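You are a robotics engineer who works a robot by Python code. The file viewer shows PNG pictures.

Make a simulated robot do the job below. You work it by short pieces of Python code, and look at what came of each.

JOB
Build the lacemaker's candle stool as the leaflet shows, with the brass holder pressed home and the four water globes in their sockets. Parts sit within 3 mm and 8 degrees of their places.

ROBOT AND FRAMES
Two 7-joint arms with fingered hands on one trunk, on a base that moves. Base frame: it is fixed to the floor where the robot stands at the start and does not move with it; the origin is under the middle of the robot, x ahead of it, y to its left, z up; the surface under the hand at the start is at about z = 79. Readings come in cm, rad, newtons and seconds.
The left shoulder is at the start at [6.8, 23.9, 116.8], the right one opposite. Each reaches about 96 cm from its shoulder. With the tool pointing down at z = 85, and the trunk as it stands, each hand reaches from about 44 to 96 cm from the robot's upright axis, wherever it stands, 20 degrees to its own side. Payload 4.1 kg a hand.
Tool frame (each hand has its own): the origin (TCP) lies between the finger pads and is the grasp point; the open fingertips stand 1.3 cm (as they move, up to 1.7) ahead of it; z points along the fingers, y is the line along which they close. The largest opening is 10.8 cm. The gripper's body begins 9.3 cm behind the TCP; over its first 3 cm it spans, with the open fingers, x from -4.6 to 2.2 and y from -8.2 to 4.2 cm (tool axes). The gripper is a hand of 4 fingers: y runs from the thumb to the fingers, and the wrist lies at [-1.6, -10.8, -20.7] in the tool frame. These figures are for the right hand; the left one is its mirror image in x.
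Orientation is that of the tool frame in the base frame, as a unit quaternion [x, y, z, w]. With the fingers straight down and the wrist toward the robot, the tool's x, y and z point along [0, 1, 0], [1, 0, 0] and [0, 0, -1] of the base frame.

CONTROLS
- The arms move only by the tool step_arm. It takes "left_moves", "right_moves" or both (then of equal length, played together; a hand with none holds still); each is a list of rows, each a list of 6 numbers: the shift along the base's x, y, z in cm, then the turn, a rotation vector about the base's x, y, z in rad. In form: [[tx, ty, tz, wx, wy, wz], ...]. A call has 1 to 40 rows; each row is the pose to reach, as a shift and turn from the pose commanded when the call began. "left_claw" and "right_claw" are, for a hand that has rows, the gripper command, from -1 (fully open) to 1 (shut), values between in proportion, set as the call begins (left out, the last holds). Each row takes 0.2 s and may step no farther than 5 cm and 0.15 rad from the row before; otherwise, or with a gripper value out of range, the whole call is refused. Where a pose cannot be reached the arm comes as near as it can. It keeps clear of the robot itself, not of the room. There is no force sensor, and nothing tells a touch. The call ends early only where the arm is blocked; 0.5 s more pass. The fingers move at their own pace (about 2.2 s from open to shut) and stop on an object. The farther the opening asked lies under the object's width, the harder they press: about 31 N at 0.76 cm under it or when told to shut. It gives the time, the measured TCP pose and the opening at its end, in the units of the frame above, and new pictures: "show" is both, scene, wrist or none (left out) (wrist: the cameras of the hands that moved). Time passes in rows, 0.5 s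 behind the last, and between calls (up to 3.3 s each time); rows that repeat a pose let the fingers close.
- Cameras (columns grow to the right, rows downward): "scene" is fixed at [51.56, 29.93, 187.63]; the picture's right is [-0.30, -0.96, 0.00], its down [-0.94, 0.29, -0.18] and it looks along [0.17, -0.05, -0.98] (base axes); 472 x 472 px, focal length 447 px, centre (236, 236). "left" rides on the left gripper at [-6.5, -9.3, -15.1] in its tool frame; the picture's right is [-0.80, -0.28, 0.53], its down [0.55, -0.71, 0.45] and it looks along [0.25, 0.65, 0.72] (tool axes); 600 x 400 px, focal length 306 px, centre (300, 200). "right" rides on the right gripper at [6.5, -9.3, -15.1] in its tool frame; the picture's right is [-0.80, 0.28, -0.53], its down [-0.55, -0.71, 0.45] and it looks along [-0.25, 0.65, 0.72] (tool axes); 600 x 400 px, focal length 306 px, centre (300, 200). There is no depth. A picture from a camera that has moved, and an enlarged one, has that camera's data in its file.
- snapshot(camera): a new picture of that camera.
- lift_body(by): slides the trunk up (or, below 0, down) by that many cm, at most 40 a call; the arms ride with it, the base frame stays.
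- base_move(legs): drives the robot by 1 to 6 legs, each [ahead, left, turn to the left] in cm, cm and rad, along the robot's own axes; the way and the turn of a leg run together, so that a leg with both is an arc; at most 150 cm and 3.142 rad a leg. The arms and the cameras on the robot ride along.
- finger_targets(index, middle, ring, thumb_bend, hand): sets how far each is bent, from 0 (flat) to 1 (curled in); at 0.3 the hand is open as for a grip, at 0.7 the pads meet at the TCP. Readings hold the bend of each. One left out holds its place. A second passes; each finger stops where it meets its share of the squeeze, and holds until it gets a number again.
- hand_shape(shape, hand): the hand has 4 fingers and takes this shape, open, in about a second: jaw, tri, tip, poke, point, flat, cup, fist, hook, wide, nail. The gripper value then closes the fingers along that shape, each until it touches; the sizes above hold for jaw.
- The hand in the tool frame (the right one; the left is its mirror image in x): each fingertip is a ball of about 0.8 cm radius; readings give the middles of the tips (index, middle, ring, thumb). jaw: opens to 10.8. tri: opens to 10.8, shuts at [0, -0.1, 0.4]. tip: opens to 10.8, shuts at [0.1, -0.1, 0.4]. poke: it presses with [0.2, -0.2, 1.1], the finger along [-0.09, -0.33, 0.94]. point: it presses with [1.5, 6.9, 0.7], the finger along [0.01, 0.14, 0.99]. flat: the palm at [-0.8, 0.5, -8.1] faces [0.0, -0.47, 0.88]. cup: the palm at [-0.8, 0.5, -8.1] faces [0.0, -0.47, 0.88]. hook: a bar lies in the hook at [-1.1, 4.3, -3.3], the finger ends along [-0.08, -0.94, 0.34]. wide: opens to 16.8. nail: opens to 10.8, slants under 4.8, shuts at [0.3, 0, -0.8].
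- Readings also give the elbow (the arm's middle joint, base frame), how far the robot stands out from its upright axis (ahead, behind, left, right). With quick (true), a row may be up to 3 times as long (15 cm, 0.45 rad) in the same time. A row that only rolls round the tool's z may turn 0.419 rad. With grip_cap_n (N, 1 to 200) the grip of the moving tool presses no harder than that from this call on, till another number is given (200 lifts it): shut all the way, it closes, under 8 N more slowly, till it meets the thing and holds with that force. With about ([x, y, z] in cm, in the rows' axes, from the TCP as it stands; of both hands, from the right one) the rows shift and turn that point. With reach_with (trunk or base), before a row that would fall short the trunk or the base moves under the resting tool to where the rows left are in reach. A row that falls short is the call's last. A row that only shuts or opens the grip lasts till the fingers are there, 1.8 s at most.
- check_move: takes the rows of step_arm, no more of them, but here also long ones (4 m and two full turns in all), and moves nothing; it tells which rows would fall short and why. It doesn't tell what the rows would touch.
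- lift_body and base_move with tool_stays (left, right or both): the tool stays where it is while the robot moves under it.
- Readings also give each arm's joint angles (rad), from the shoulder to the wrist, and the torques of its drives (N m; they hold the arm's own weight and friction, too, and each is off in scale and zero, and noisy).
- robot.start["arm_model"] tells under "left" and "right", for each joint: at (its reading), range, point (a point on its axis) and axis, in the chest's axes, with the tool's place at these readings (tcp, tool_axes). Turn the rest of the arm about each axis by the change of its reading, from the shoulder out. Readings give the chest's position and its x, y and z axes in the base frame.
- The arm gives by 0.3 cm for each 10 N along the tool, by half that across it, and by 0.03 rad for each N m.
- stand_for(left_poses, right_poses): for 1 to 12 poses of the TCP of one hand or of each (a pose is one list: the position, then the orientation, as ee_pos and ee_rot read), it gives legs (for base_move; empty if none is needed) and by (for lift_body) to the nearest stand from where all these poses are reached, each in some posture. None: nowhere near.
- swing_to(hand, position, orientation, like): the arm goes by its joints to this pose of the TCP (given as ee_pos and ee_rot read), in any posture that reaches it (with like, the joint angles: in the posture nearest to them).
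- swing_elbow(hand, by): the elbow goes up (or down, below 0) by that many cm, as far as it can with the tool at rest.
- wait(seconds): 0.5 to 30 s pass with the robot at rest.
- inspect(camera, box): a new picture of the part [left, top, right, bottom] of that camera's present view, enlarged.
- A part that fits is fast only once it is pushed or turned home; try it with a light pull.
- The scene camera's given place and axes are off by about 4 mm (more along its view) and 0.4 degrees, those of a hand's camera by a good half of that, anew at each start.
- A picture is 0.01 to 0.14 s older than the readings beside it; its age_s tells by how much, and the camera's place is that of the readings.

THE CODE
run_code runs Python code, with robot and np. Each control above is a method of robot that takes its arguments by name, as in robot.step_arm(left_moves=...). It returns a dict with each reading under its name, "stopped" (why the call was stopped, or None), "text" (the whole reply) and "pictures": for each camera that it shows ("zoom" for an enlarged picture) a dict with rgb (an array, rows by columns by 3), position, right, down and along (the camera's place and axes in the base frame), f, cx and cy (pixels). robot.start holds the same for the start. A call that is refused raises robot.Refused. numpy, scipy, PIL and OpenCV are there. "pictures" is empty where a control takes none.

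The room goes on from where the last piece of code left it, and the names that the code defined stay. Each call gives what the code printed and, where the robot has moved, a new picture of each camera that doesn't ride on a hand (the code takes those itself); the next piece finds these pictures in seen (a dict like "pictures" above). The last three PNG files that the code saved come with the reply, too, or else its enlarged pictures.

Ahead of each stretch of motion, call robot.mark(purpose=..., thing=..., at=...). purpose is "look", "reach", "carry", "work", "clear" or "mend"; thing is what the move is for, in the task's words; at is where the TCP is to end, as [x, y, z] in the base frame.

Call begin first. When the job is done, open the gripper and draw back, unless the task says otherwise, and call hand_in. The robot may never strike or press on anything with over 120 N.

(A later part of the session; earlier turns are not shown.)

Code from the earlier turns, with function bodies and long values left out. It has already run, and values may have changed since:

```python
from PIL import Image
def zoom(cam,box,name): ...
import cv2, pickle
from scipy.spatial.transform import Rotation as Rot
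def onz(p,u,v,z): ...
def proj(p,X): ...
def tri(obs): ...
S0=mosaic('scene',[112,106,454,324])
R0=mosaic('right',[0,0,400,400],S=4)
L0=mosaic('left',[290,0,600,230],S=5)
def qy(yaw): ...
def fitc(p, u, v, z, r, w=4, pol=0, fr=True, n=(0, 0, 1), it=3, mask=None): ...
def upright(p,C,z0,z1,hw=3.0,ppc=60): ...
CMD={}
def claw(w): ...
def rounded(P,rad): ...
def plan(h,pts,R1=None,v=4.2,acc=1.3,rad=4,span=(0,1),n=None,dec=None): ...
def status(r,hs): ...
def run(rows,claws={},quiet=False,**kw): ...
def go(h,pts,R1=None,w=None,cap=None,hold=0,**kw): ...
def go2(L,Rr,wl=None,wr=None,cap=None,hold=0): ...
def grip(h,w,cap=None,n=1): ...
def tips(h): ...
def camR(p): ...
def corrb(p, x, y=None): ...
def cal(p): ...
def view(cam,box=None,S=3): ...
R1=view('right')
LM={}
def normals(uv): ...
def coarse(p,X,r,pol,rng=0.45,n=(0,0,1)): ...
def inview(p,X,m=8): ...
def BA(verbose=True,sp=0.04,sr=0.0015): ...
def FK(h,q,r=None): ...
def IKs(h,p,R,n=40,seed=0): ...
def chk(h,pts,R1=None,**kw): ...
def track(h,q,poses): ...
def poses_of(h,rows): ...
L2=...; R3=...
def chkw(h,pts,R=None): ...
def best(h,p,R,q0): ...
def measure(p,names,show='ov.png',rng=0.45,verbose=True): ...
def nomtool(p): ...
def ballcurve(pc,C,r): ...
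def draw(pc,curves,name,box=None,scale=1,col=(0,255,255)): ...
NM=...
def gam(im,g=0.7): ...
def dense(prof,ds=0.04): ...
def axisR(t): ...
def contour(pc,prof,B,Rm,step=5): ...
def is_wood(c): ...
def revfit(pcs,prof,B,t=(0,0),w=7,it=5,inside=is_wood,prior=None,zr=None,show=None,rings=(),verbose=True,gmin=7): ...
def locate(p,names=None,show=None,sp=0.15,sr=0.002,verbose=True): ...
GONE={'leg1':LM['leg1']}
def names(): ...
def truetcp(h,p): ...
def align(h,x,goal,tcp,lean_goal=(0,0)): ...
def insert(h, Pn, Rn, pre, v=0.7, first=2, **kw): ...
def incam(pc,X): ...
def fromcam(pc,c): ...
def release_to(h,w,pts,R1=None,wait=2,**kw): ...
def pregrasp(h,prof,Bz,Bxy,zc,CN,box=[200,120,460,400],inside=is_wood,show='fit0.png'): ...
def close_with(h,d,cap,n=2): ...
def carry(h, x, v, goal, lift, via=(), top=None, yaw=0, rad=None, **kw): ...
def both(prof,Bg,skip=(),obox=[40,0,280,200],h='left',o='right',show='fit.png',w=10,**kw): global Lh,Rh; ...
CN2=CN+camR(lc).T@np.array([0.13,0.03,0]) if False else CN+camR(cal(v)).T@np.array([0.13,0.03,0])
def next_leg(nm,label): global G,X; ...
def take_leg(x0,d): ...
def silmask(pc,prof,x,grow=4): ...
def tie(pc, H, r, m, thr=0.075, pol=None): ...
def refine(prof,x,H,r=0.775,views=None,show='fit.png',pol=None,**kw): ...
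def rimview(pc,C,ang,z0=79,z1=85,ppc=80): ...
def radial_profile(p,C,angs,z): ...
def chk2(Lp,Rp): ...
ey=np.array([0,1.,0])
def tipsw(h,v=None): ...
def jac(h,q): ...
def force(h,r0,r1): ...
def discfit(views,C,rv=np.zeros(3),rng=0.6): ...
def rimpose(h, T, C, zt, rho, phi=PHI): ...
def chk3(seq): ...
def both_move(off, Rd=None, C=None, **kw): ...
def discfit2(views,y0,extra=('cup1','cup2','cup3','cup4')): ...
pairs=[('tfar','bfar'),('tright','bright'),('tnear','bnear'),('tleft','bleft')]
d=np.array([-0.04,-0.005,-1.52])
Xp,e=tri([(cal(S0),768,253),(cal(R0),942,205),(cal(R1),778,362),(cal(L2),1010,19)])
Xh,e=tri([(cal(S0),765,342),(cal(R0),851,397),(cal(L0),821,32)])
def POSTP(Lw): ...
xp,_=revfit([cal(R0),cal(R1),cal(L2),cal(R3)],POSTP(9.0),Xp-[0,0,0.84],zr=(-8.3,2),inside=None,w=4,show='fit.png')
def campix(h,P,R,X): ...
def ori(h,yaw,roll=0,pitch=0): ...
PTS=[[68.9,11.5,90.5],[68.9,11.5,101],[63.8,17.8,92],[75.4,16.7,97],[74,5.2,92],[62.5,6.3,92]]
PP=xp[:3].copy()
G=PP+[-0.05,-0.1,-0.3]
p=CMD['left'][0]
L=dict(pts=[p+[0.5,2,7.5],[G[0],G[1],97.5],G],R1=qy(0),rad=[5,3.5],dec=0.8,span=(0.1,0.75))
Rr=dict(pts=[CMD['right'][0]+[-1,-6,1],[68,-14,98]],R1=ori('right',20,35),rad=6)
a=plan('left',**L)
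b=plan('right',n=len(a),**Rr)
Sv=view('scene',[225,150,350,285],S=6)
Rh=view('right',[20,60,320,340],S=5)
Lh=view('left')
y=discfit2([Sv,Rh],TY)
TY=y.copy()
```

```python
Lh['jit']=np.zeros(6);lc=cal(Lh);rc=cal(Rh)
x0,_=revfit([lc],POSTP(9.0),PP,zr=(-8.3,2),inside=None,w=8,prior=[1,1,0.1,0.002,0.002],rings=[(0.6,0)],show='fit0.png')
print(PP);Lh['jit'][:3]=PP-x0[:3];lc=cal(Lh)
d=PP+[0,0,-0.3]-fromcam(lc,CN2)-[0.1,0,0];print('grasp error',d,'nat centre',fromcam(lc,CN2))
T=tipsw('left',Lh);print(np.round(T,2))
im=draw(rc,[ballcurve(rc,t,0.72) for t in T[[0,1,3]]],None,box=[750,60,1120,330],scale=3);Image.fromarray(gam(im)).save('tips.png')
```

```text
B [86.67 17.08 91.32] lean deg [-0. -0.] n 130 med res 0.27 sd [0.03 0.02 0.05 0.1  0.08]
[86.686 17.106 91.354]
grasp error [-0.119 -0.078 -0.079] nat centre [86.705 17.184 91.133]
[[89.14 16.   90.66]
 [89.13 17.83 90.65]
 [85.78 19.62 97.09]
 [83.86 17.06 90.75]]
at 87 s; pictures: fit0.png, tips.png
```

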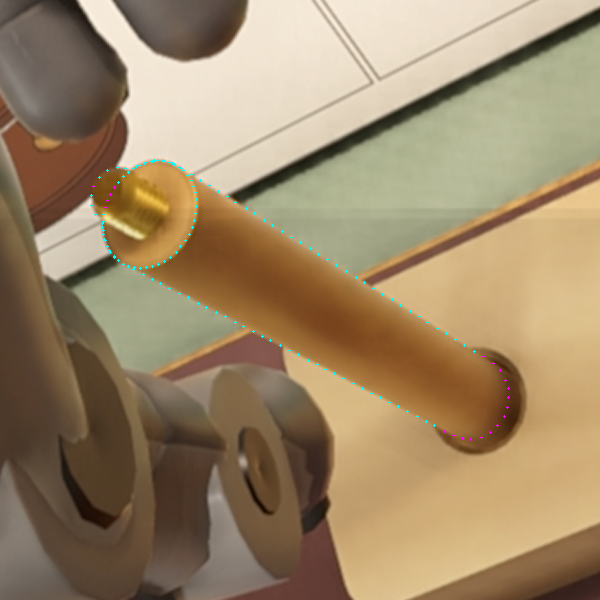

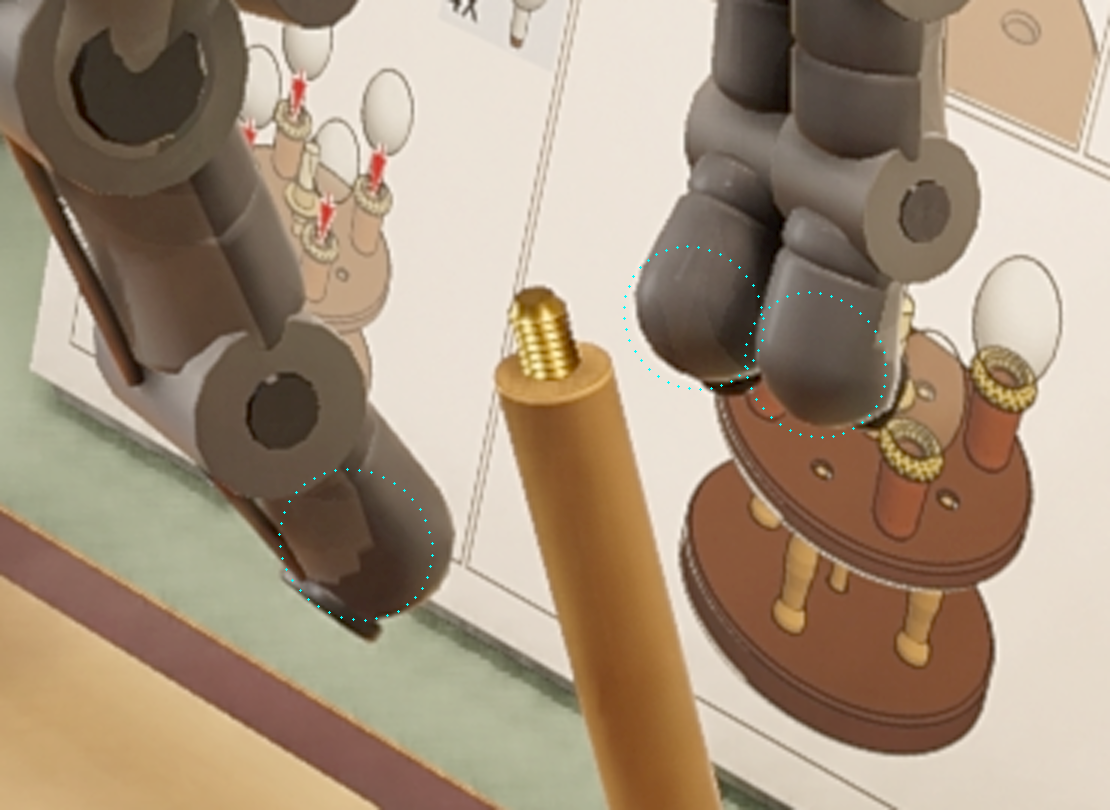

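```python
close_with('left',[-0.08,0.02,-0.18],6)
def is_any(c): return np.ones(len(c),bool)
Lh=view('left');Rh=view('right',[20,0,320,280],S=5);rc=locate(Rh,names());lc=cal(Lh)
x1,_=revfit([lc,rc],POSTP(9.0),PP,zr=(-8.3,2),w=8,prior=[0.5,0.5,0.1,0.1,0.1],show='fit1.png')
```

```text
t=90.2 left pos [86.59 16.96 91.07] err [ 0.03 -0.07  0.2 ] rot err [-0.001 -0.001 -0.003] gap 0.25 elbow [ 54.  44. 118.] stopped None
[[-1.0, 1.04, 0.51], [1.04, 0.27, 0.28], [2.69, -0.65, -7.0], [-0.17, -1.17, 0.33]]
right cup2(-0.06,-0.22) cup3(-0.09,-0.21) cup4(-0.12,-0.21) tc(-0.05,-0.07) tNR(-0.02,-0.02) tNL(-0.04,-0.11) | rejected ['tFL', 'tFR']
  jit [ 0.02 -0.07  0.03  0.12  0.    0.01] rms px 0.15
B [87.03 17.03 91.18] lean deg [3.  1.1] n 151 med res 0.46 sd [0.03 0.03 0.03 0.32 0.34]
at 90 s; pictures: scene, fit1.png
```

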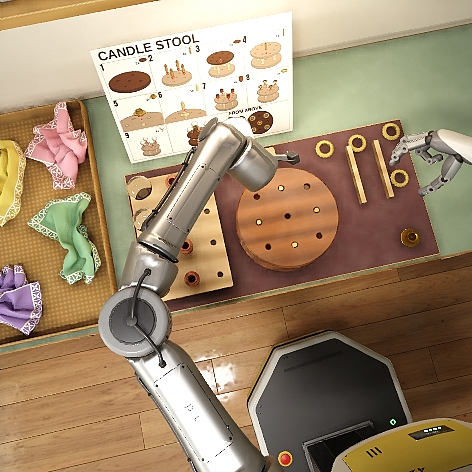

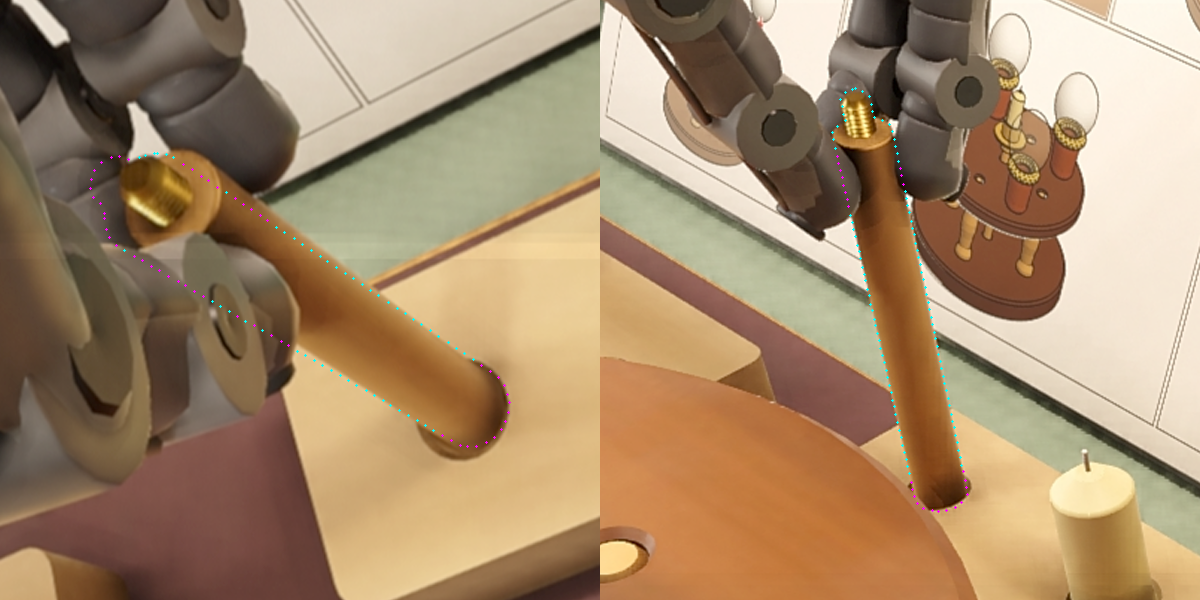

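```python
Lh['jit']=np.r_[0.0,0.03,-0.12,0,0,0];lc=cal(Lh)
x1,_=revfit([lc,rc],POSTP(9.0),PP+[0.3,-0.25,0],t=(0.035,-0.03),zr=(-8.3,2),w=6,prior=[0.5,0.5,0.05,0.1,0.1],show='fit1.png')
H=LM['tc']['X'];print(H)
robot.mark(purpose='carry',thing='centre post through the top into the base',at=[float(H[0]),float(H[1]),92.0])
carry('left',x1,Lh,H+[0,0,12.4],12.5,top=104.0,rad=[1.8,1.2],span=(0.35,0.9),acc=0.7,v=3.2)
Lh=view('left');Rh=view('right',[20,40,260,240],S=6);lc=locate(Lh,names());rc=locate(Rh,names())
Image.fromarray(gam(Lh['rgb'],0.8)).save('Lh.png');Image.fromarray(gam(Rh['rgb'],0.8)).save('Rh.png')
```

```text
B [86.8  16.71 91.34] lean deg [ 0.6 -2. ] n 149 med res 0.46 sd [0.02 0.02 0.02 0.24 0.21]
[68.893 11.508 90.475]
Traceback (most recent call last):
  File "code62", line 6, in <module>
    carry('left',x1,Lh,H+[0,0,12.4],12.5,top=104.0,rad=[1.8,1.2],span=(0.35,0.9),acc=0.7,v=3.2)
    ~~~~~^^^^^^^^^^^^^^^^^^^^^^^^^^^^^^^^^^^^^^^^^^^^^^^^^^^^^^^^^^^^^^^^^^^^^^^^^^^^^^^^^^^^^^
TypeError: carry() got multiple values for argument 'v'
at 90 s; pictures: fit1.png
```

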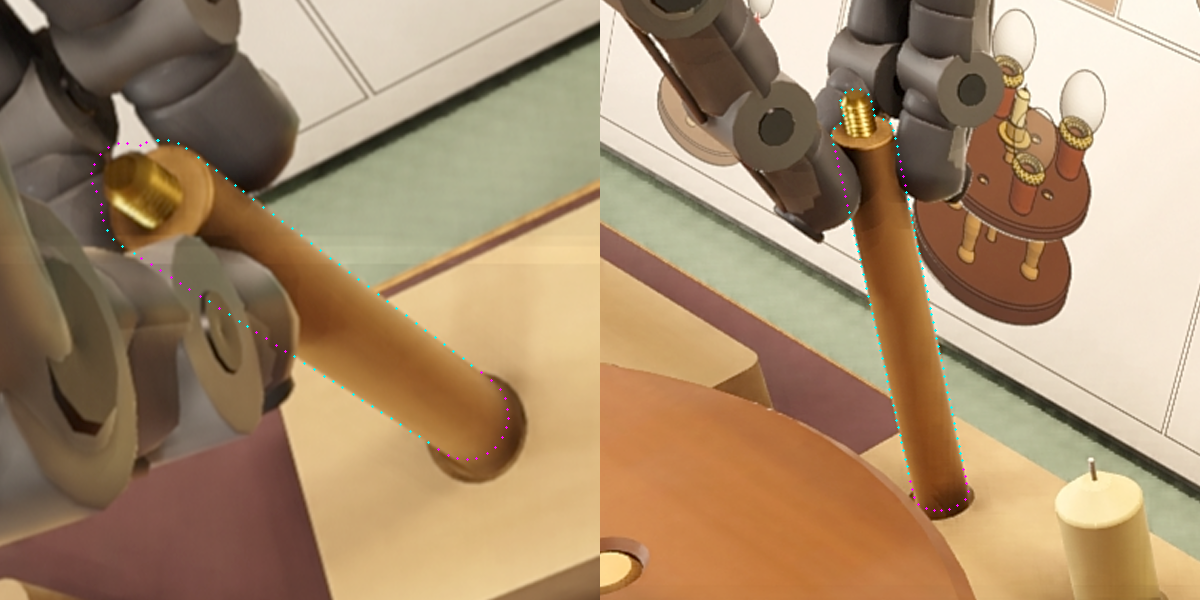

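```python
def carry(h,x,vw,goal,lift,via=(),top=None,yaw=0,rad=None,**kw):
    Pn,Rn=align(h,x,goal,truetcp(h,vw))
    if yaw:
        Ry=Rot.from_rotvec([0,0,yaw]);Pn=np.array(goal)+Ry.apply(Pn-goal);Rn=Ry*Rn
    p=CMD[h][0];ax=axisR(x[3:])[:,2];top=top if top is not None else Pn[2]+1.5
    pts=[p+ax*lift]+[np.array(q,float) for q in via]+[[Pn[0],Pn[1],top],Pn]
    rad=rad or [max(lift-2.0,1.0)]+[5]*len(via)+[max(top-Pn[2],0.5)]
    kw=dict(dict(span=(0.3,0.9),acc=0.8),**kw)
    t=chk(h,pts,Rn,rad=rad,**kw)
    if 'every row' not in t: print(t);raise RuntimeError('reach')
    r=go(h,pts,Rn,rad=rad,**kw);print(tips(h).tolist());return r
x1[3:]=np.radians([1.2,-1.8])
carry('left',x1,Lh,H+[0,0,12.4],13.2,top=104.0,rad=[3.0,1.2],span=(0.35,0.9),acc=0.6,v=3.2)
Lh=view('left');Rh=view('right',[20,40,260,240],S=6);lc=locate(Lh,names());rc=locate(Rh,names())
Image.fromarray(gam(Lh['rgb'],0.8)).save('Lh.png');Image.fromarray(gam(Rh['rgb'],0.8)).save('Rh.png')
```

```text
t=94.0 left pos [ 68.64  11.83 102.28] err [-0.02  0.02 -0.11] rot err [ 0.     0.001 -0.   ] gap 0.34 elbow [ 52.  47. 126.] stopped None
[[-0.92, 0.98, 0.43], [1.01, 0.29, 0.39], [2.71, -0.54, -6.92], [-0.11, -1.11, 0.29]]
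left cup3(0.10,-0.04) tFR(0.08,-0.00) tNR(0.11,0.01) | rejected ['cup4', 'tc', 'tFL']
  jit [-0.12 -0.    0.06 -0.03 -0.01  0.03] rms px 0.09
right cup2(0.03,0.10) cup3(0.04,0.12) cup4(0.05,0.14) tc(0.01,0.06) tFR(0.01,0.07) tNL(0.01,0.04) | rejected ['tFL']
  jit [ 0.   -0.07  0.04 -0.05  0.09  0.01] rms px 0.07
at 94 s; pictures: scene, Lh.png, Rh.png
```

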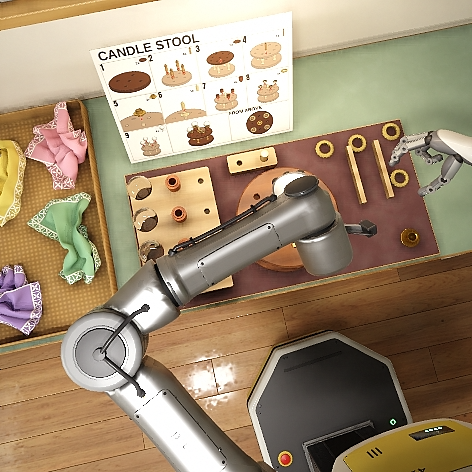

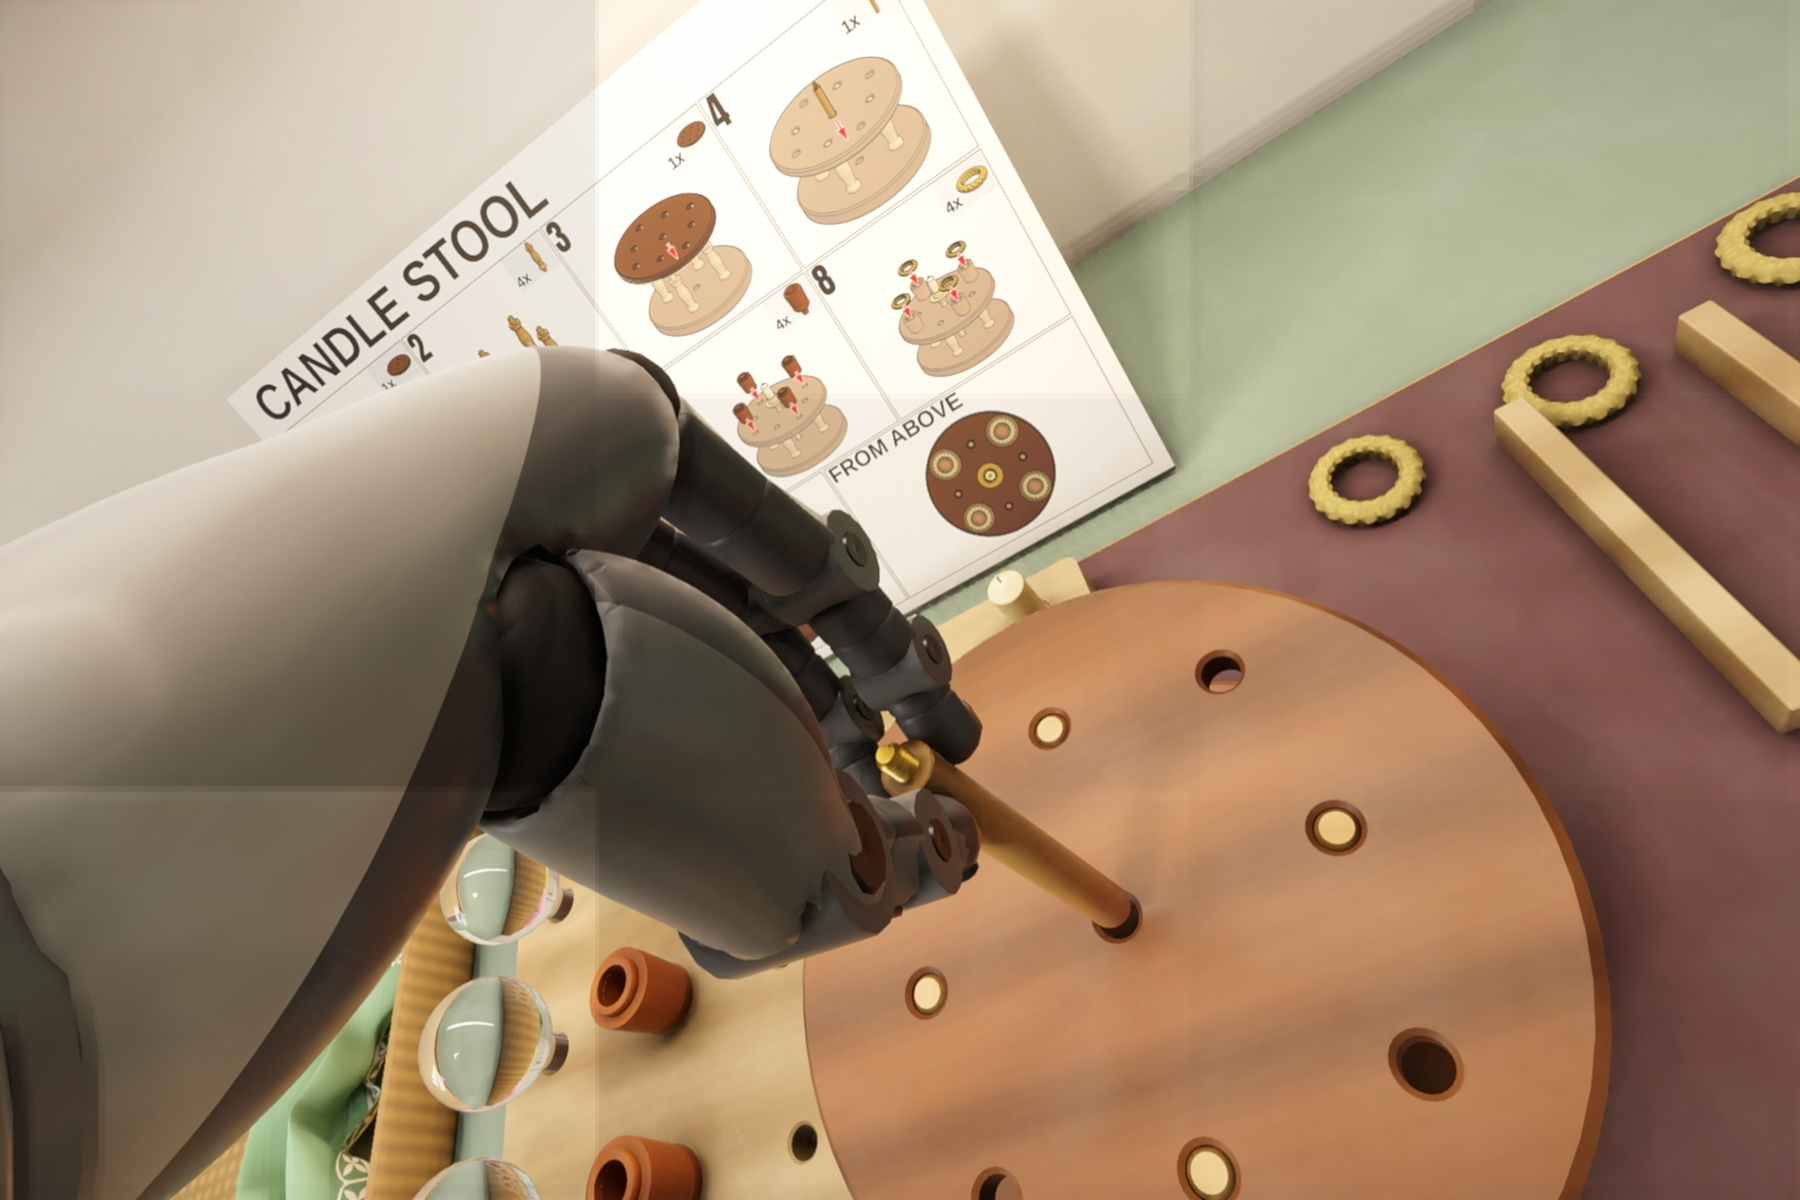

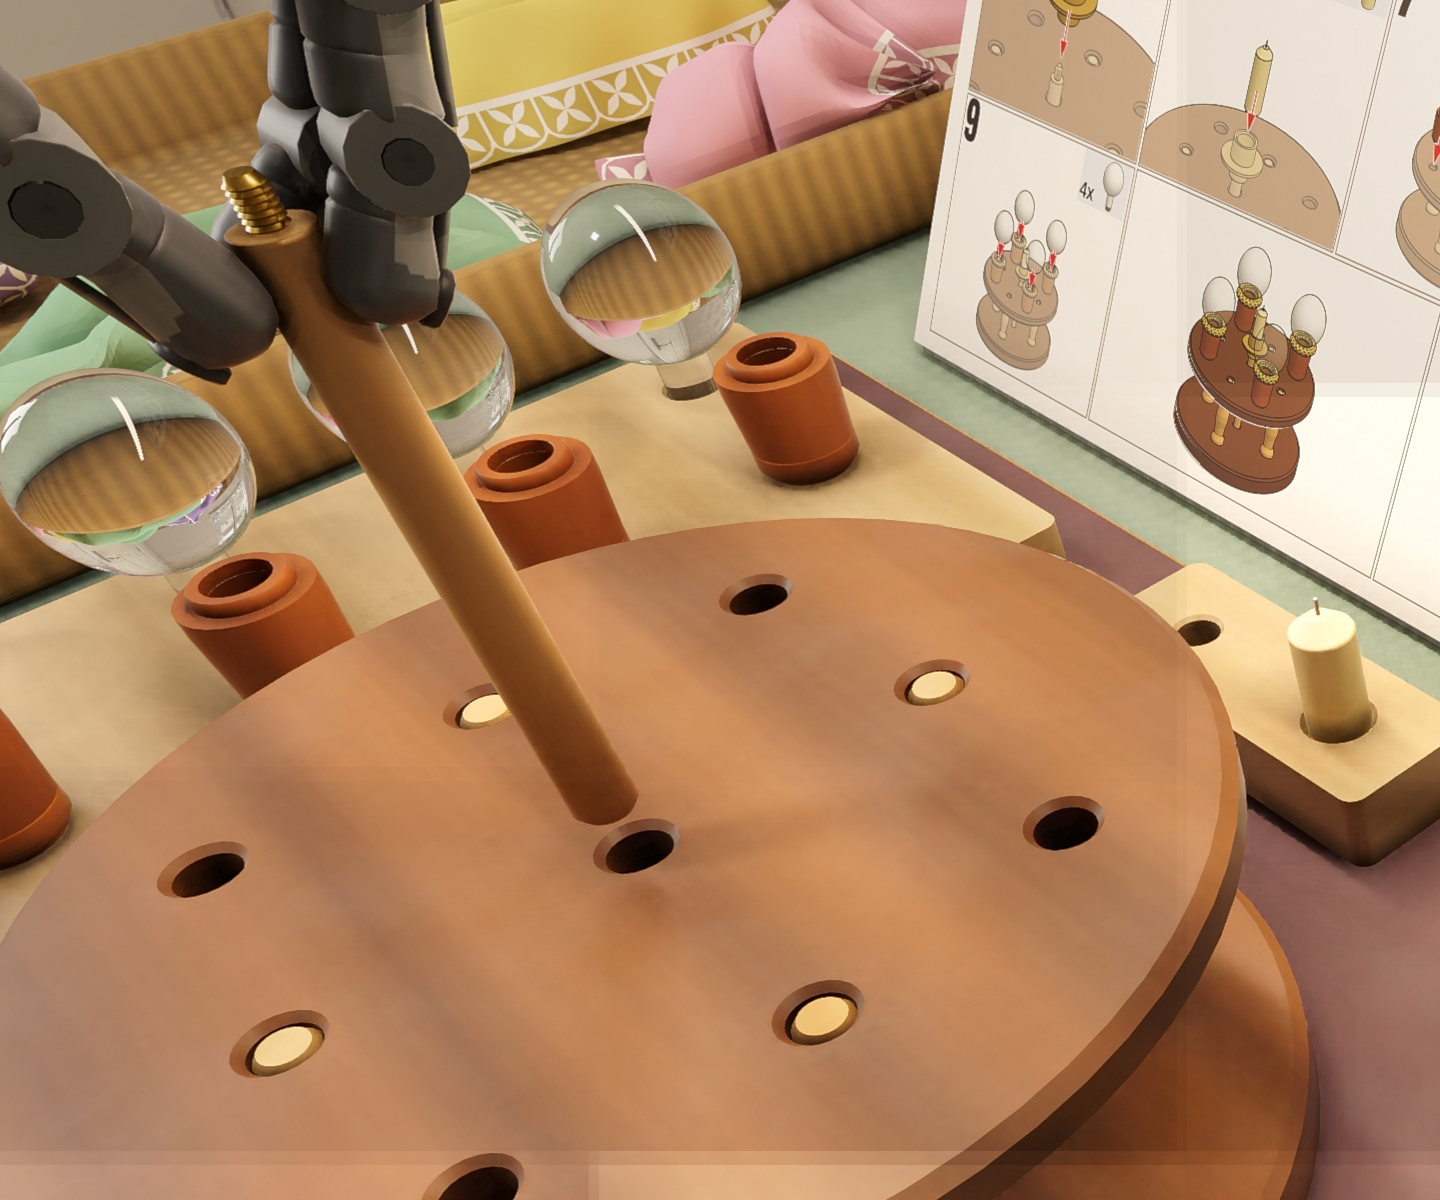

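```python
for k,t_ in(('Pfar','tfar'),('Pright','tright'),('Pnear','tnear'),('Pleft','tleft')):
    GONE.pop(k,None);LM[k]['X']=LM[t_]['X']-[0,0,0.06]
# refine the peg tops from the scene view
measure(Sv,['Pfar','Pright','Pnear','Pleft'],None)
for k,(uu,vv) in Sv['obs'].items(): LM[k]['X']=onz(cal(Sv),uu,vv,LM[k]['X'][2])
lc=locate(Lh,names());rc=locate(Rh,names())
A,e=tri([(lc,907,767),(rc,272,230)]);B,e2=tri([(lc,1113,910),(rc,603,797)]);print(A,B,e,e2,np.linalg.norm(A-B))
def POSTB(Lw): return [(0.47,0),(0.6,0.13),(0.6,Lw),(0.29,Lw),(0.29,Lw+0.7),(0.17,Lw+0.84)]
t_=(A-B)[:2]/(A-B)[2]
for Lw in(11.0,11.2,11.4):
    x,_=revfit([lc,rc],POSTB(Lw),A-(A-B)/np.linalg.norm(A-B)*Lw,t=t_,w=6,rings=[(0.6,Lw)],show='fit.png')
```

```text
scene Pfar(0.02,0.03) Pright(0.01,-0.00) Pnear(0.02,0.02) Pleft(0.01,0.03) | rejected []
left cup3(0.10,-0.04) tFR(0.08,-0.00) tNR(0.11,0.01) Pfar(0.08,-0.02) Pright(0.09,-0.01) Pleft(0.09,-0.04) | rejected ['cup4', 'tc', 'tFL']
  jit [-0.12  0.01  0.07 -0.04  0.02  0.02] rms px 0.18
right cup2(0.03,0.10) cup3(0.04,0.12) cup4(0.05,0.14) tc(0.01,0.06) tFR(0.01,0.07) tNL(0.01,0.04) Pfar(-0.01,0.01) Pright(0.00,0.01) Pnear(0.01,-0.00) Pleft(-0.01,-0.02) | rejected ['tFL']
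  jit [-0.   -0.04  0.06 -0.1   0.08 -0.01] rms px 0.62
[ 68.93   11.445 102.762] [68.651 11.219 91.983] [0.03450972608763892, 0.03450972608765387] [0.09686906844149053, 0.09686906844148953] 10.784478254397857
B [68.74 11.25 91.78] lean deg [0.9 1.1] n 424 med res 0.48 sd [0.   0.01 0.   0.03 0.06]
B [68.76 11.28 91.58] lean deg [0.8 0.8] n 403 med res 0.47 sd [0.   0.01 0.   0.03 0.06]
B [68.75 11.27 91.38] lean deg [0.8 0.9] n 403 med res 0.33 sd [0.01 0.01 0.   0.03 0.06]
at 94 s; pictures: fit.png
```

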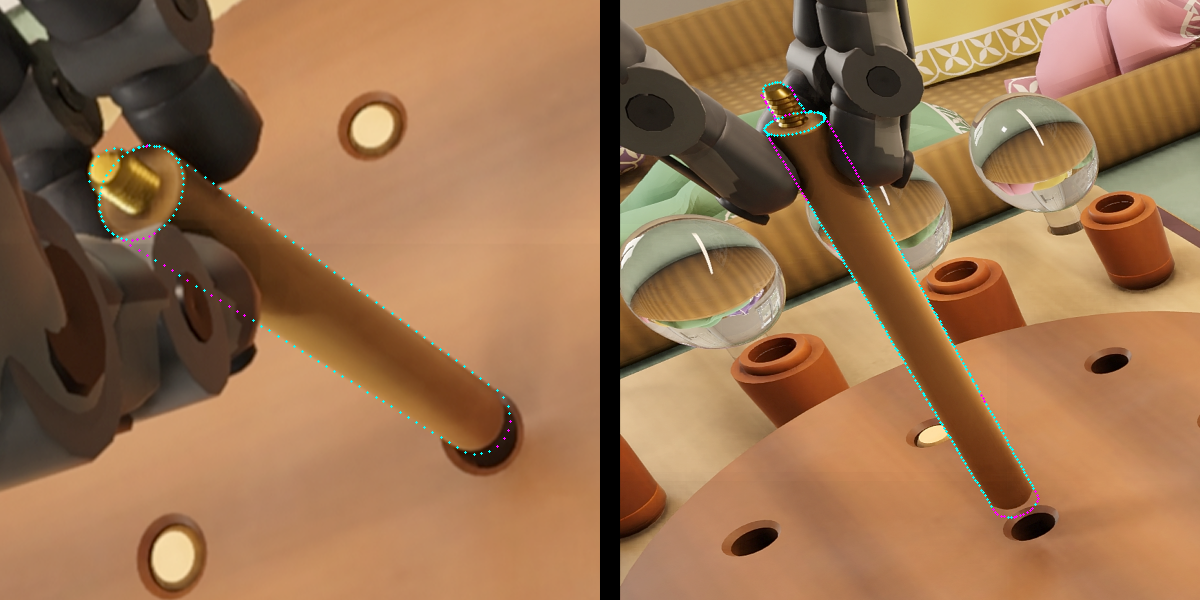

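```python
PG=['Pfar','Pright','Pnear','Pleft']
rc=locate(Rh,[k for k in names() if k not in PG],verbose=False);o=measure(Rh,PG,None)
for k in o:
    X,e=tri([(cal(Sv),*Sv['obs'][k]),(rc,*o[k])]);print(k,X,np.round(e,3));LM[k]['X']=X
lc=locate(Lh,names());rc=locate(Rh,names())
POST=POSTB(11.03)
x=refine(POST,np.r_[68.75,11.27,91.75,0.015,0.017],H,rings=[(0.6,11.03)])
Pn,Rn=align('left',x,H+[0,0,-5.0],truetcp('left',Lh));print(Pn-CMD['left'][0])
p0,R0_=CMD['left'];rv=list(map(float,(Rn*R0_.inv()).as_rotvec()));dd=Pn-p0
zs=[-0.4,-0.8,-1.2,-1.6,-2.1,-2.8,-3.6,-4.5,-5.3,-5.9,dd[2]]
rows=[[dd[0]*min(1,(k+1)/2),dd[1]*min(1,(k+1)/2),z_]+[c*min(1,(k+1)/2) for c in rv] for k,z_ in enumerate(zs)]
run({'left':[list(map(float,r_)) for r_ in rows]});print(tips('left').tolist())
Lh=view('left');Rh=view('right',[20,40,260,240],S=6);nm=[k for k in names() if k!='tc'];lc=locate(Lh,nm);rc=locate(Rh,nm)
x,_=revfit([lc,rc],POST,H+[0,0,-5.0],w=8,rings=[(0.6,11.03)],zr=(5.6,13),show='fit.png');print(H,LM['bc']['X'])
```

```text
right Pfar(-0.02,-0.06) Pright(-0.00,-0.05) Pnear(-0.01,-0.05) Pleft(-0.02,-0.08) | rejected []
Pfar [75.487 10.913 90.366] [0.001 0.001]
Pright [68.303  4.916 90.367] [0.001 0.001]
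Pnear [62.337 12.125 90.377] [0.003 0.003]
Pleft [69.519 18.094 90.372] [0.005 0.005]
left cup3(0.10,-0.04) tFR(0.08,-0.00) tNR(0.11,0.01) Pfar(0.10,-0.00) Pright(0.10,0.00) Pleft(0.11,-0.01) | rejected ['cup4', 'tc', 'tFL']
  jit [-0.12 -0.    0.04 -0.01 -0.03  0.03] rms px 0.13
right cup2(0.03,0.10) cup3(0.04,0.12) cup4(0.05,0.14) tc(0.01,0.06) tFR(0.01,0.07) tNL(0.01,0.04) Pfar(0.01,0.07) Pright(0.01,0.05) Pnear(0.01,0.04) Pleft(0.01,0.06) | rejected ['tFL']
  jit [ 0.   -0.07  0.03 -0.04  0.09  0.  ] rms px 0.09
tie left (array([ 0.2, -0. ]), 49, 0.13)
tie right (array([ 0.1, -0. ]), 90, 0.36)
B [68.75 11.26 91.72] lean deg [0.9 1. ] n 421 med res 0.37 sd [0.   0.01 0.   0.03 0.05]
offset from hole [-0.14 -0.24  1.25]
[-0.022  0.062 -6.246]
t=96.7 left pos [68.7  11.91 96.19] err [0.06 0.04 0.04] rot err [0.004 0.001 0.   ] gap 0.41 elbow [ 53.  47. 123.] stopped None
[[-0.92, 0.98, 0.43], [1.01, 0.29, 0.39], [2.74, -0.52, -6.81], [-0.08, -1.24, 0.09]]
left cup3(-0.03,0.19) tFR(-0.04,0.04) tNR(-0.07,0.05) Pfar(-0.02,0.08) Pright(-0.05,0.04) Pnear(-0.09,0.08) Pleft(-0.09,0.11) | rejected ['cup4', 'tFL']
  jit [ 0.1  -0.04 -0.1  -0.03 -0.03 -0.04] rms px 0.42
right cup4(0.07,0.18) tFR(0.02,0.09) tNL(0.01,0.08) Pfar(0.02,0.09) Pright(0.01,0.08) Pnear(0.01,0.07) Pleft(0.01,0.09) | rejected ['cup2', 'cup3', 'tFL']
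  jit [ 0.01 -0.06  0.   -0.03  0.1   0.  ] rms px 0.11
B [68.96 11.55 85.5 ] lean deg [-0.7  0.2] n 221 med res 0.27 sd [0.01 0.03 0.   0.09 0.14]
[68.893 11.508 90.475] [68.887 11.506 82.087]
at 97 s; pictures: scene, fit.png
```

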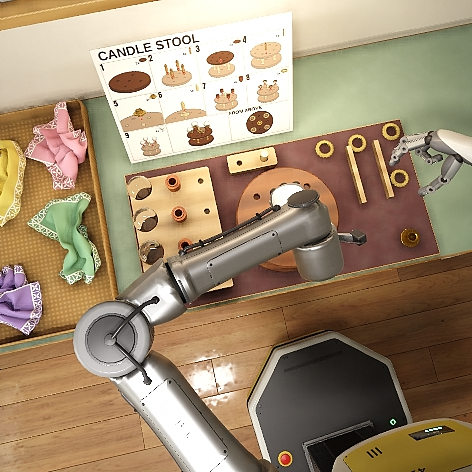

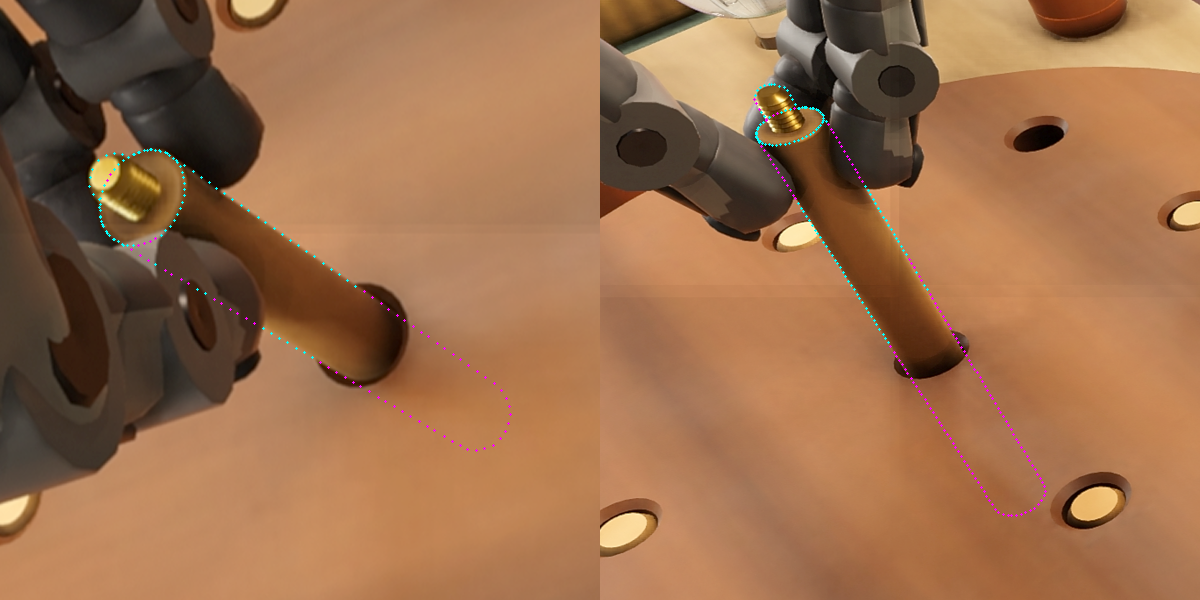

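```python
Pn,Rn=align('left',x,[H[0],H[1],x[2]-4.2],truetcp('left',Lh));print(Pn-CMD['left'][0],truetcp('left',Lh))
p0,R0_=CMD['left'];rv=list(map(float,(Rn*R0_.inv()).as_rotvec()));dd=Pn-p0
zs=[-0.5,-1.3,-2.1,-2.7,-3.1,-3.45,-3.8,dd[2]]
run({'left':[list(map(float,[dd[0]*min(1,(k+1)/2),dd[1]*min(1,(k+1)/2),z_]+[c*min(1,(k+1)/2) for c in rv])) for k,z_ in enumerate(zs)]});print(tips('left').tolist())
Lh=view('left');Rh=view('right',[20,40,260,240],S=6);lc=locate(Lh,nm);rc=locate(Rh,nm)
x,_=revfit([lc,rc],POST,H+[0,0,-9.2],w=8,rings=[(0.6,11.03)],zr=(9.6,13),prior=[1,1,1,0.01,0.01],show='fit.png',inside=None)
Image.fromarray(gam(Rh['rgb'][500:1100,300:1000],0.8)).save('Rh.png')
```

```text
[ 0.058 -0.075 -4.198] [68.802 11.868 96.091]
t=98.8 left pos [68.66 11.74 92.01] err [-0.03 -0.06  0.06] rot err [ 0.003 -0.004  0.   ] gap 0.34 elbow [ 54.  46. 120.] stopped None
[[-0.92, 0.98, 0.43], [1.01, 0.29, 0.39], [2.68, -0.51, -6.79], [-0.08, -1.18, 0.27]]
left tFR(0.04,0.05) tNR(0.05,0.04) Pfar(0.04,0.06) Pright(0.05,0.04) Pnear(0.03,0.05) | rejected ['cup3', 'cup4', 'tFL', 'Pleft']
  jit [-0.03 -0.05 -0.01  0.02 -0.06 -0.07] rms px 0.28
right cup4(0.07,0.16) tFR(0.02,0.08) tNL(0.01,0.06) Pfar(0.01,0.08) Pright(0.01,0.06) Pnear(0.00,0.06) Pleft(0.01,0.08) | rejected ['cup2', 'cup3', 'tFL']
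  jit [ 0.01 -0.06  0.01 -0.03  0.11  0.01] rms px 0.18
B [68.87 11.56 81.33] lean deg [-0.  -0.5] n 150 med res 0.27 sd [0.07 0.07 0.01 0.35 0.34]
at 99 s; pictures: scene, fit.png, Rh.png
```

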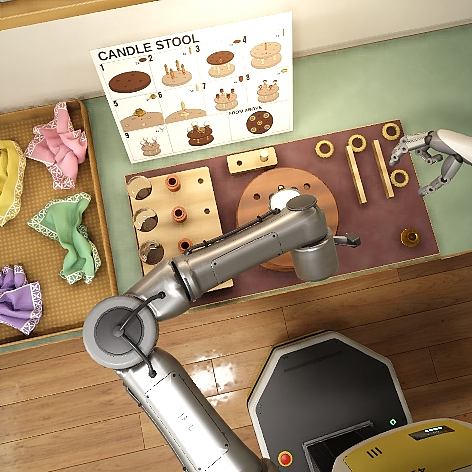

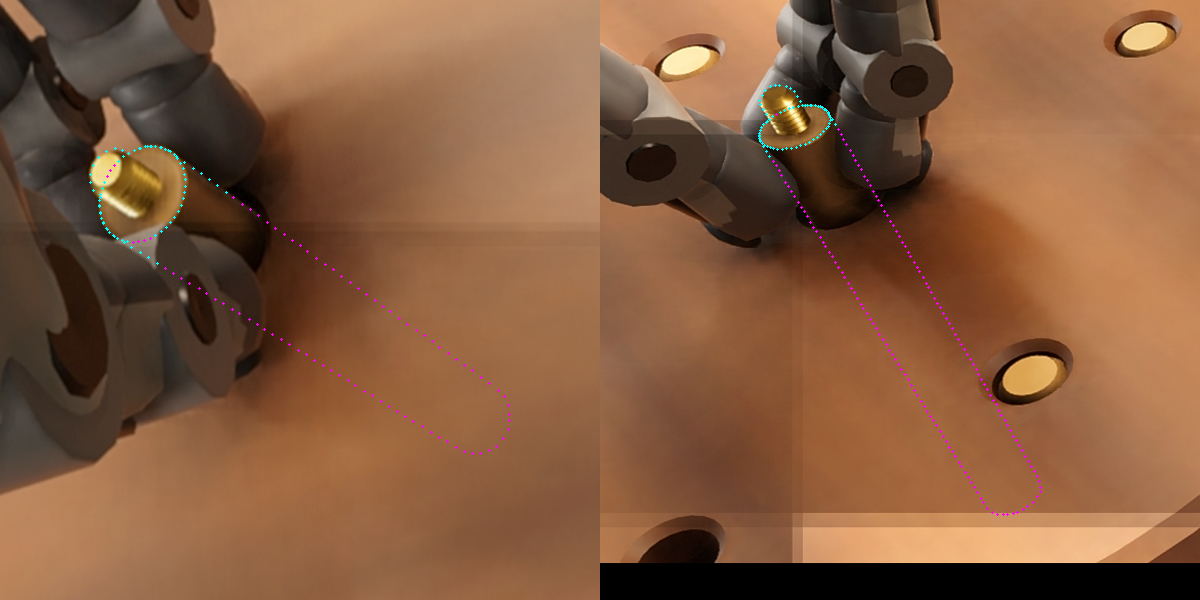

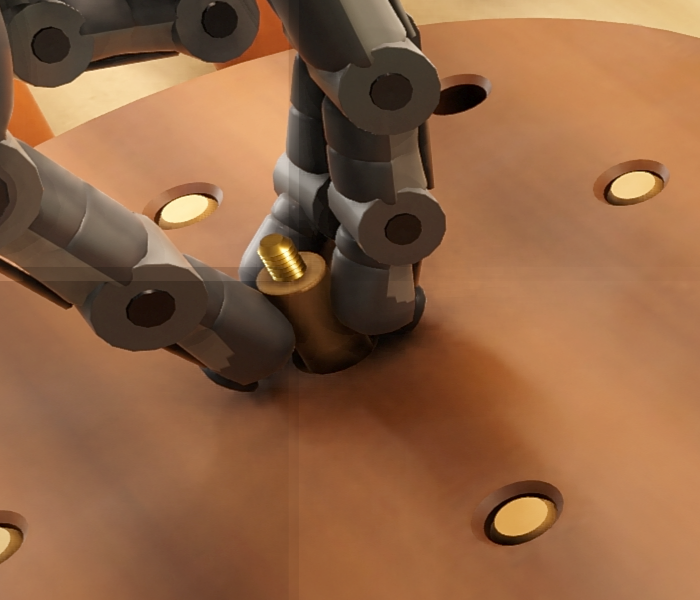

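```python
Sh=view('scene',[370,198,448,276],S=6)
HX,e=tri([(cal(S0),1803,785),(cal(R0),1343,1540),(cal(R3),428,1058)]);print(HX,e)
vs=[cal(Sh),cal(R0),cal(R3)]
def fit3(vs,C,r,pol=0,w=4):
    o=[];rs=[]
    for pc in vs:
        uu,vv=proj(pc,C);a=fitc(pc,uu,vv,C[2],r,w=w,pol=pol);o.append((pc,a[0],a[1]));rs.append((round(a[2],3),round(a[3],2)))
    X,e=tri(o);print(np.round(X,2),np.round(e,2),rs);return X
fit3(vs,HX,1.0);fit3(vs,HX,1.25);fit3([vs[0],vs[2]],HX-[0,0,1.4],2.3,w=7)
ims=[upright(pc,HX,78.5,85,3.2,ppc=90) for pc in vs[1:]]
Image.fromarray(gam(np.hstack(ims),0.7)).save('up.png')
Lz=view('left',[150,40,300,160],S=6)
p1=zoom('scene',[132,95,172,135],'z.png')
```

```text
[ 56.591 -16.717  82.675] [0.04068778181736789, 0.058534748684885486, 0.02833503889518464]
[ 56.57 -16.76  82.49] [0.01 0.   0.01] [(np.float64(0.932), 0.19), (np.float64(0.935), 0.18), (np.float64(1.04), 0.1)]
[ 56.56 -16.76  82.65] [0.   0.   0.01] [(np.float64(1.282), 0.12), (np.float64(1.278), 0.13), (np.float64(1.272), 0.08)]
[ 56.56 -16.74  81.22] [0. 0.] [(np.float64(2.293), 0.14), (np.float64(2.281), 0.2)]
at 99 s; pictures: up.png, z.png
```

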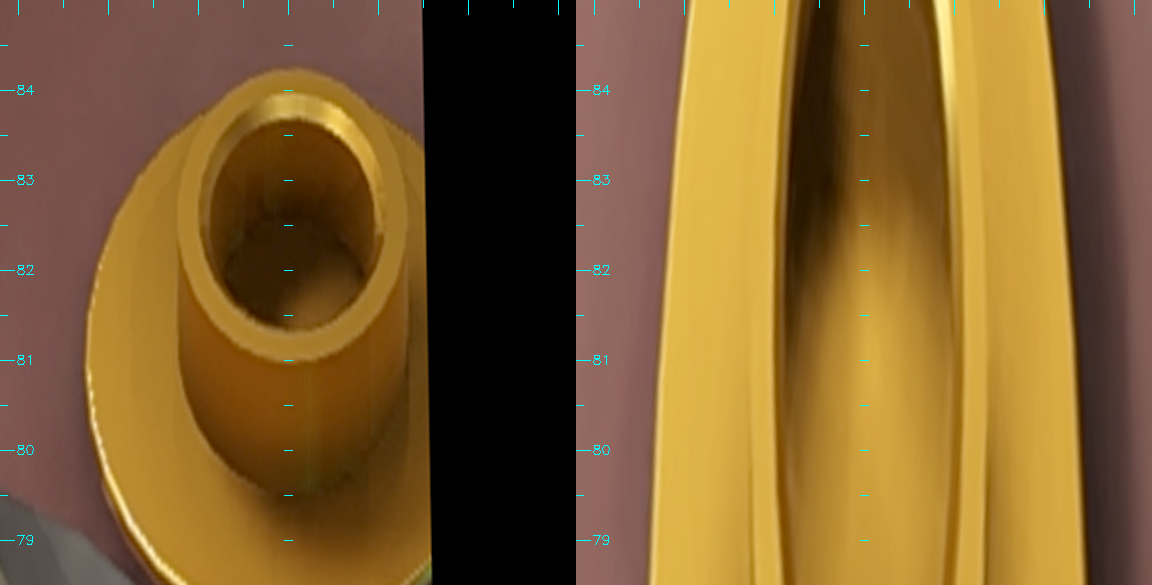

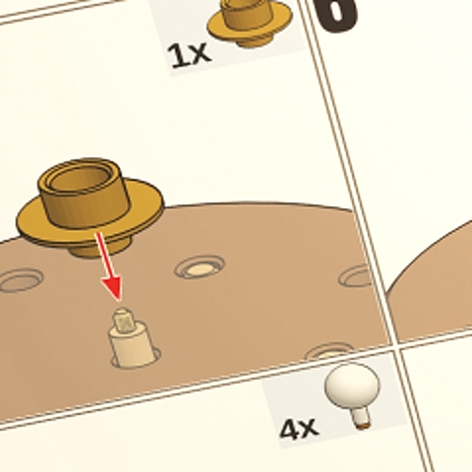

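```python
HX=np.array([56.56,-16.76,82.65]);GONE['tc']=1
OL=np.array([69,36.5,96.0]);ROL=ori('left',-20,35)
print([campix('left',OL,ROL,X) for X in PTS])
p=CMD['left'][0];G=HX+[0,0,-0.05]
a=[[0.]*6]*3+plan('left',[p+[0,0,5],[69,24,98],OL],ROL,rad=[3,6],span=(0.3,1),acc=0.8)
b=plan('right',[[G[0]+1,G[1],93],G+[0,0,0.5]],qy(0),rad=7,n=len(a),span=(0,0.7),dec=0.7)
t=robot.check_move(left_moves=a,right_moves=b)['text'].split('\n')[0];print(t,len(a))
assert 'every row' in t
robot.mark(purpose='reach',thing='brass holder',at=list(map(float,G)))
r=run({'left':a,'right':b},{'left':claw(4.0),'right':claw(4.8)});print(tips('right').tolist())
Lh=view('left',[300,40,560,260],S=6);lc=locate(Lh,names());Rh=view('right');Sv=view('scene',[250,175,330,255],S=6)
Image.fromarray(gam(Lh['rgb'],0.8)).save('Lh.png');Image.fromarray(gam(Rh['rgb'],0.8)).save('Rh.png')
```

```text
[[488, 172], [549, 77], [511, 220], [428, 105], [484, 120], [583, 176]]
left hand would fall short: row 15, 16 (row 15: joint 7 at its end (1 is at the shoulder); short by 0.7 cm and 0.035 rad; another posture of the arm reaches the last pose; with reach_with the robot looks for a place from which the rows are in reach) 16
Traceback (most recent call last):
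  File "code68", line 9, in <module>
    assert 'every row' in t
           ^^^^^^^^^^^^^^^^
AssertionError
at 99 s; pictures: scene
```

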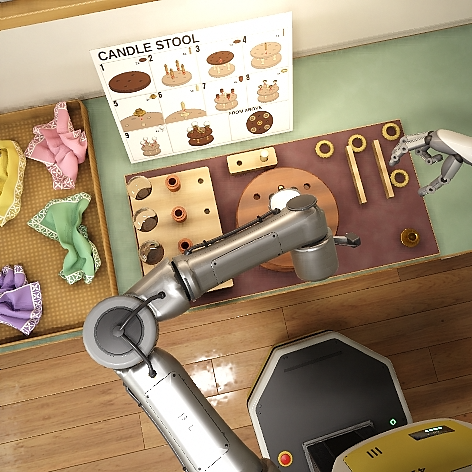

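```python
OL=np.array([67.5,35,95.5]);ROL=ori('left',-12,33)
print([campix('left',OL,ROL,X) for X in PTS])
a=[[0.]*6]*3+plan('left',[p+[0,0,5],[68.5,23,97.5],OL],ROL,rad=[3,6],span=(0.3,1),acc=0.8)
b=plan('right',[[G[0]+1,G[1],93],G+[0,0,0.5]],qy(0),rad=7,n=len(a),span=(0,0.7),dec=0.7)
t=robot.check_move(left_moves=a,right_moves=b)['text'].split('\n')[0];print(t,len(a))
assert 'every row' in t
robot.mark(purpose='reach',thing='brass holder',at=list(map(float,G)))
r=run({'left':a,'right':b},{'left':claw(4.0),'right':claw(4.8)});print(tips('right').tolist(),r['left_joint angles'])
Lh=view('left',[340,40,600,260],S=6);lc=locate(Lh,names());Rh=view('right');Sv=view('scene',[250,175,330,255],S=6)
Image.fromarray(gam(Lh['rgb'],0.8)).save('Lh.png');Image.fromarray(gam(Rh['rgb'],0.8)).save('Rh.png')
```

```text
[[504, 178], [572, 74], [516, 230], [438, 102], [508, 122], [614, 190]]
every row is in reach 15
t=103.0 left pos [67.34 35.   95.4 ] err [-0.16  0.   -0.1 ] rot err [ 0.002 -0.001 -0.002] gap 4.07 elbow [ 32.  67. 119.] stopped None
t=103.0 right pos [ 56.33 -16.75  83.06] err [-0.23  0.01 -0.04] rot err [ 0.006  0.    -0.   ] gap 4.73 elbow [ 37. -49. 115.] stopped None
[[0.93, 3.16, 0.37], [-1.01, 3.21, 0.41], [-2.7, -0.65, -5.93], [-0.28, -3.28, 0.31]] [0.892, 1.491, -1.124, 1.78, -1.079, 0.531, -2.991]
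left tFL(0.12,-0.12) tNL(0.08,-0.14) Pfar(0.13,-0.12) Pright(0.12,-0.16) Pnear(0.08,-0.15) Pleft(0.10,-0.13) | rejected ['tFR']
  jit [-0.03  0.05 -0.1  -0.07 -0.02 -0.11] rms px 0.15
at 103 s; pictures: scene, Lh.png, Rh.png
```

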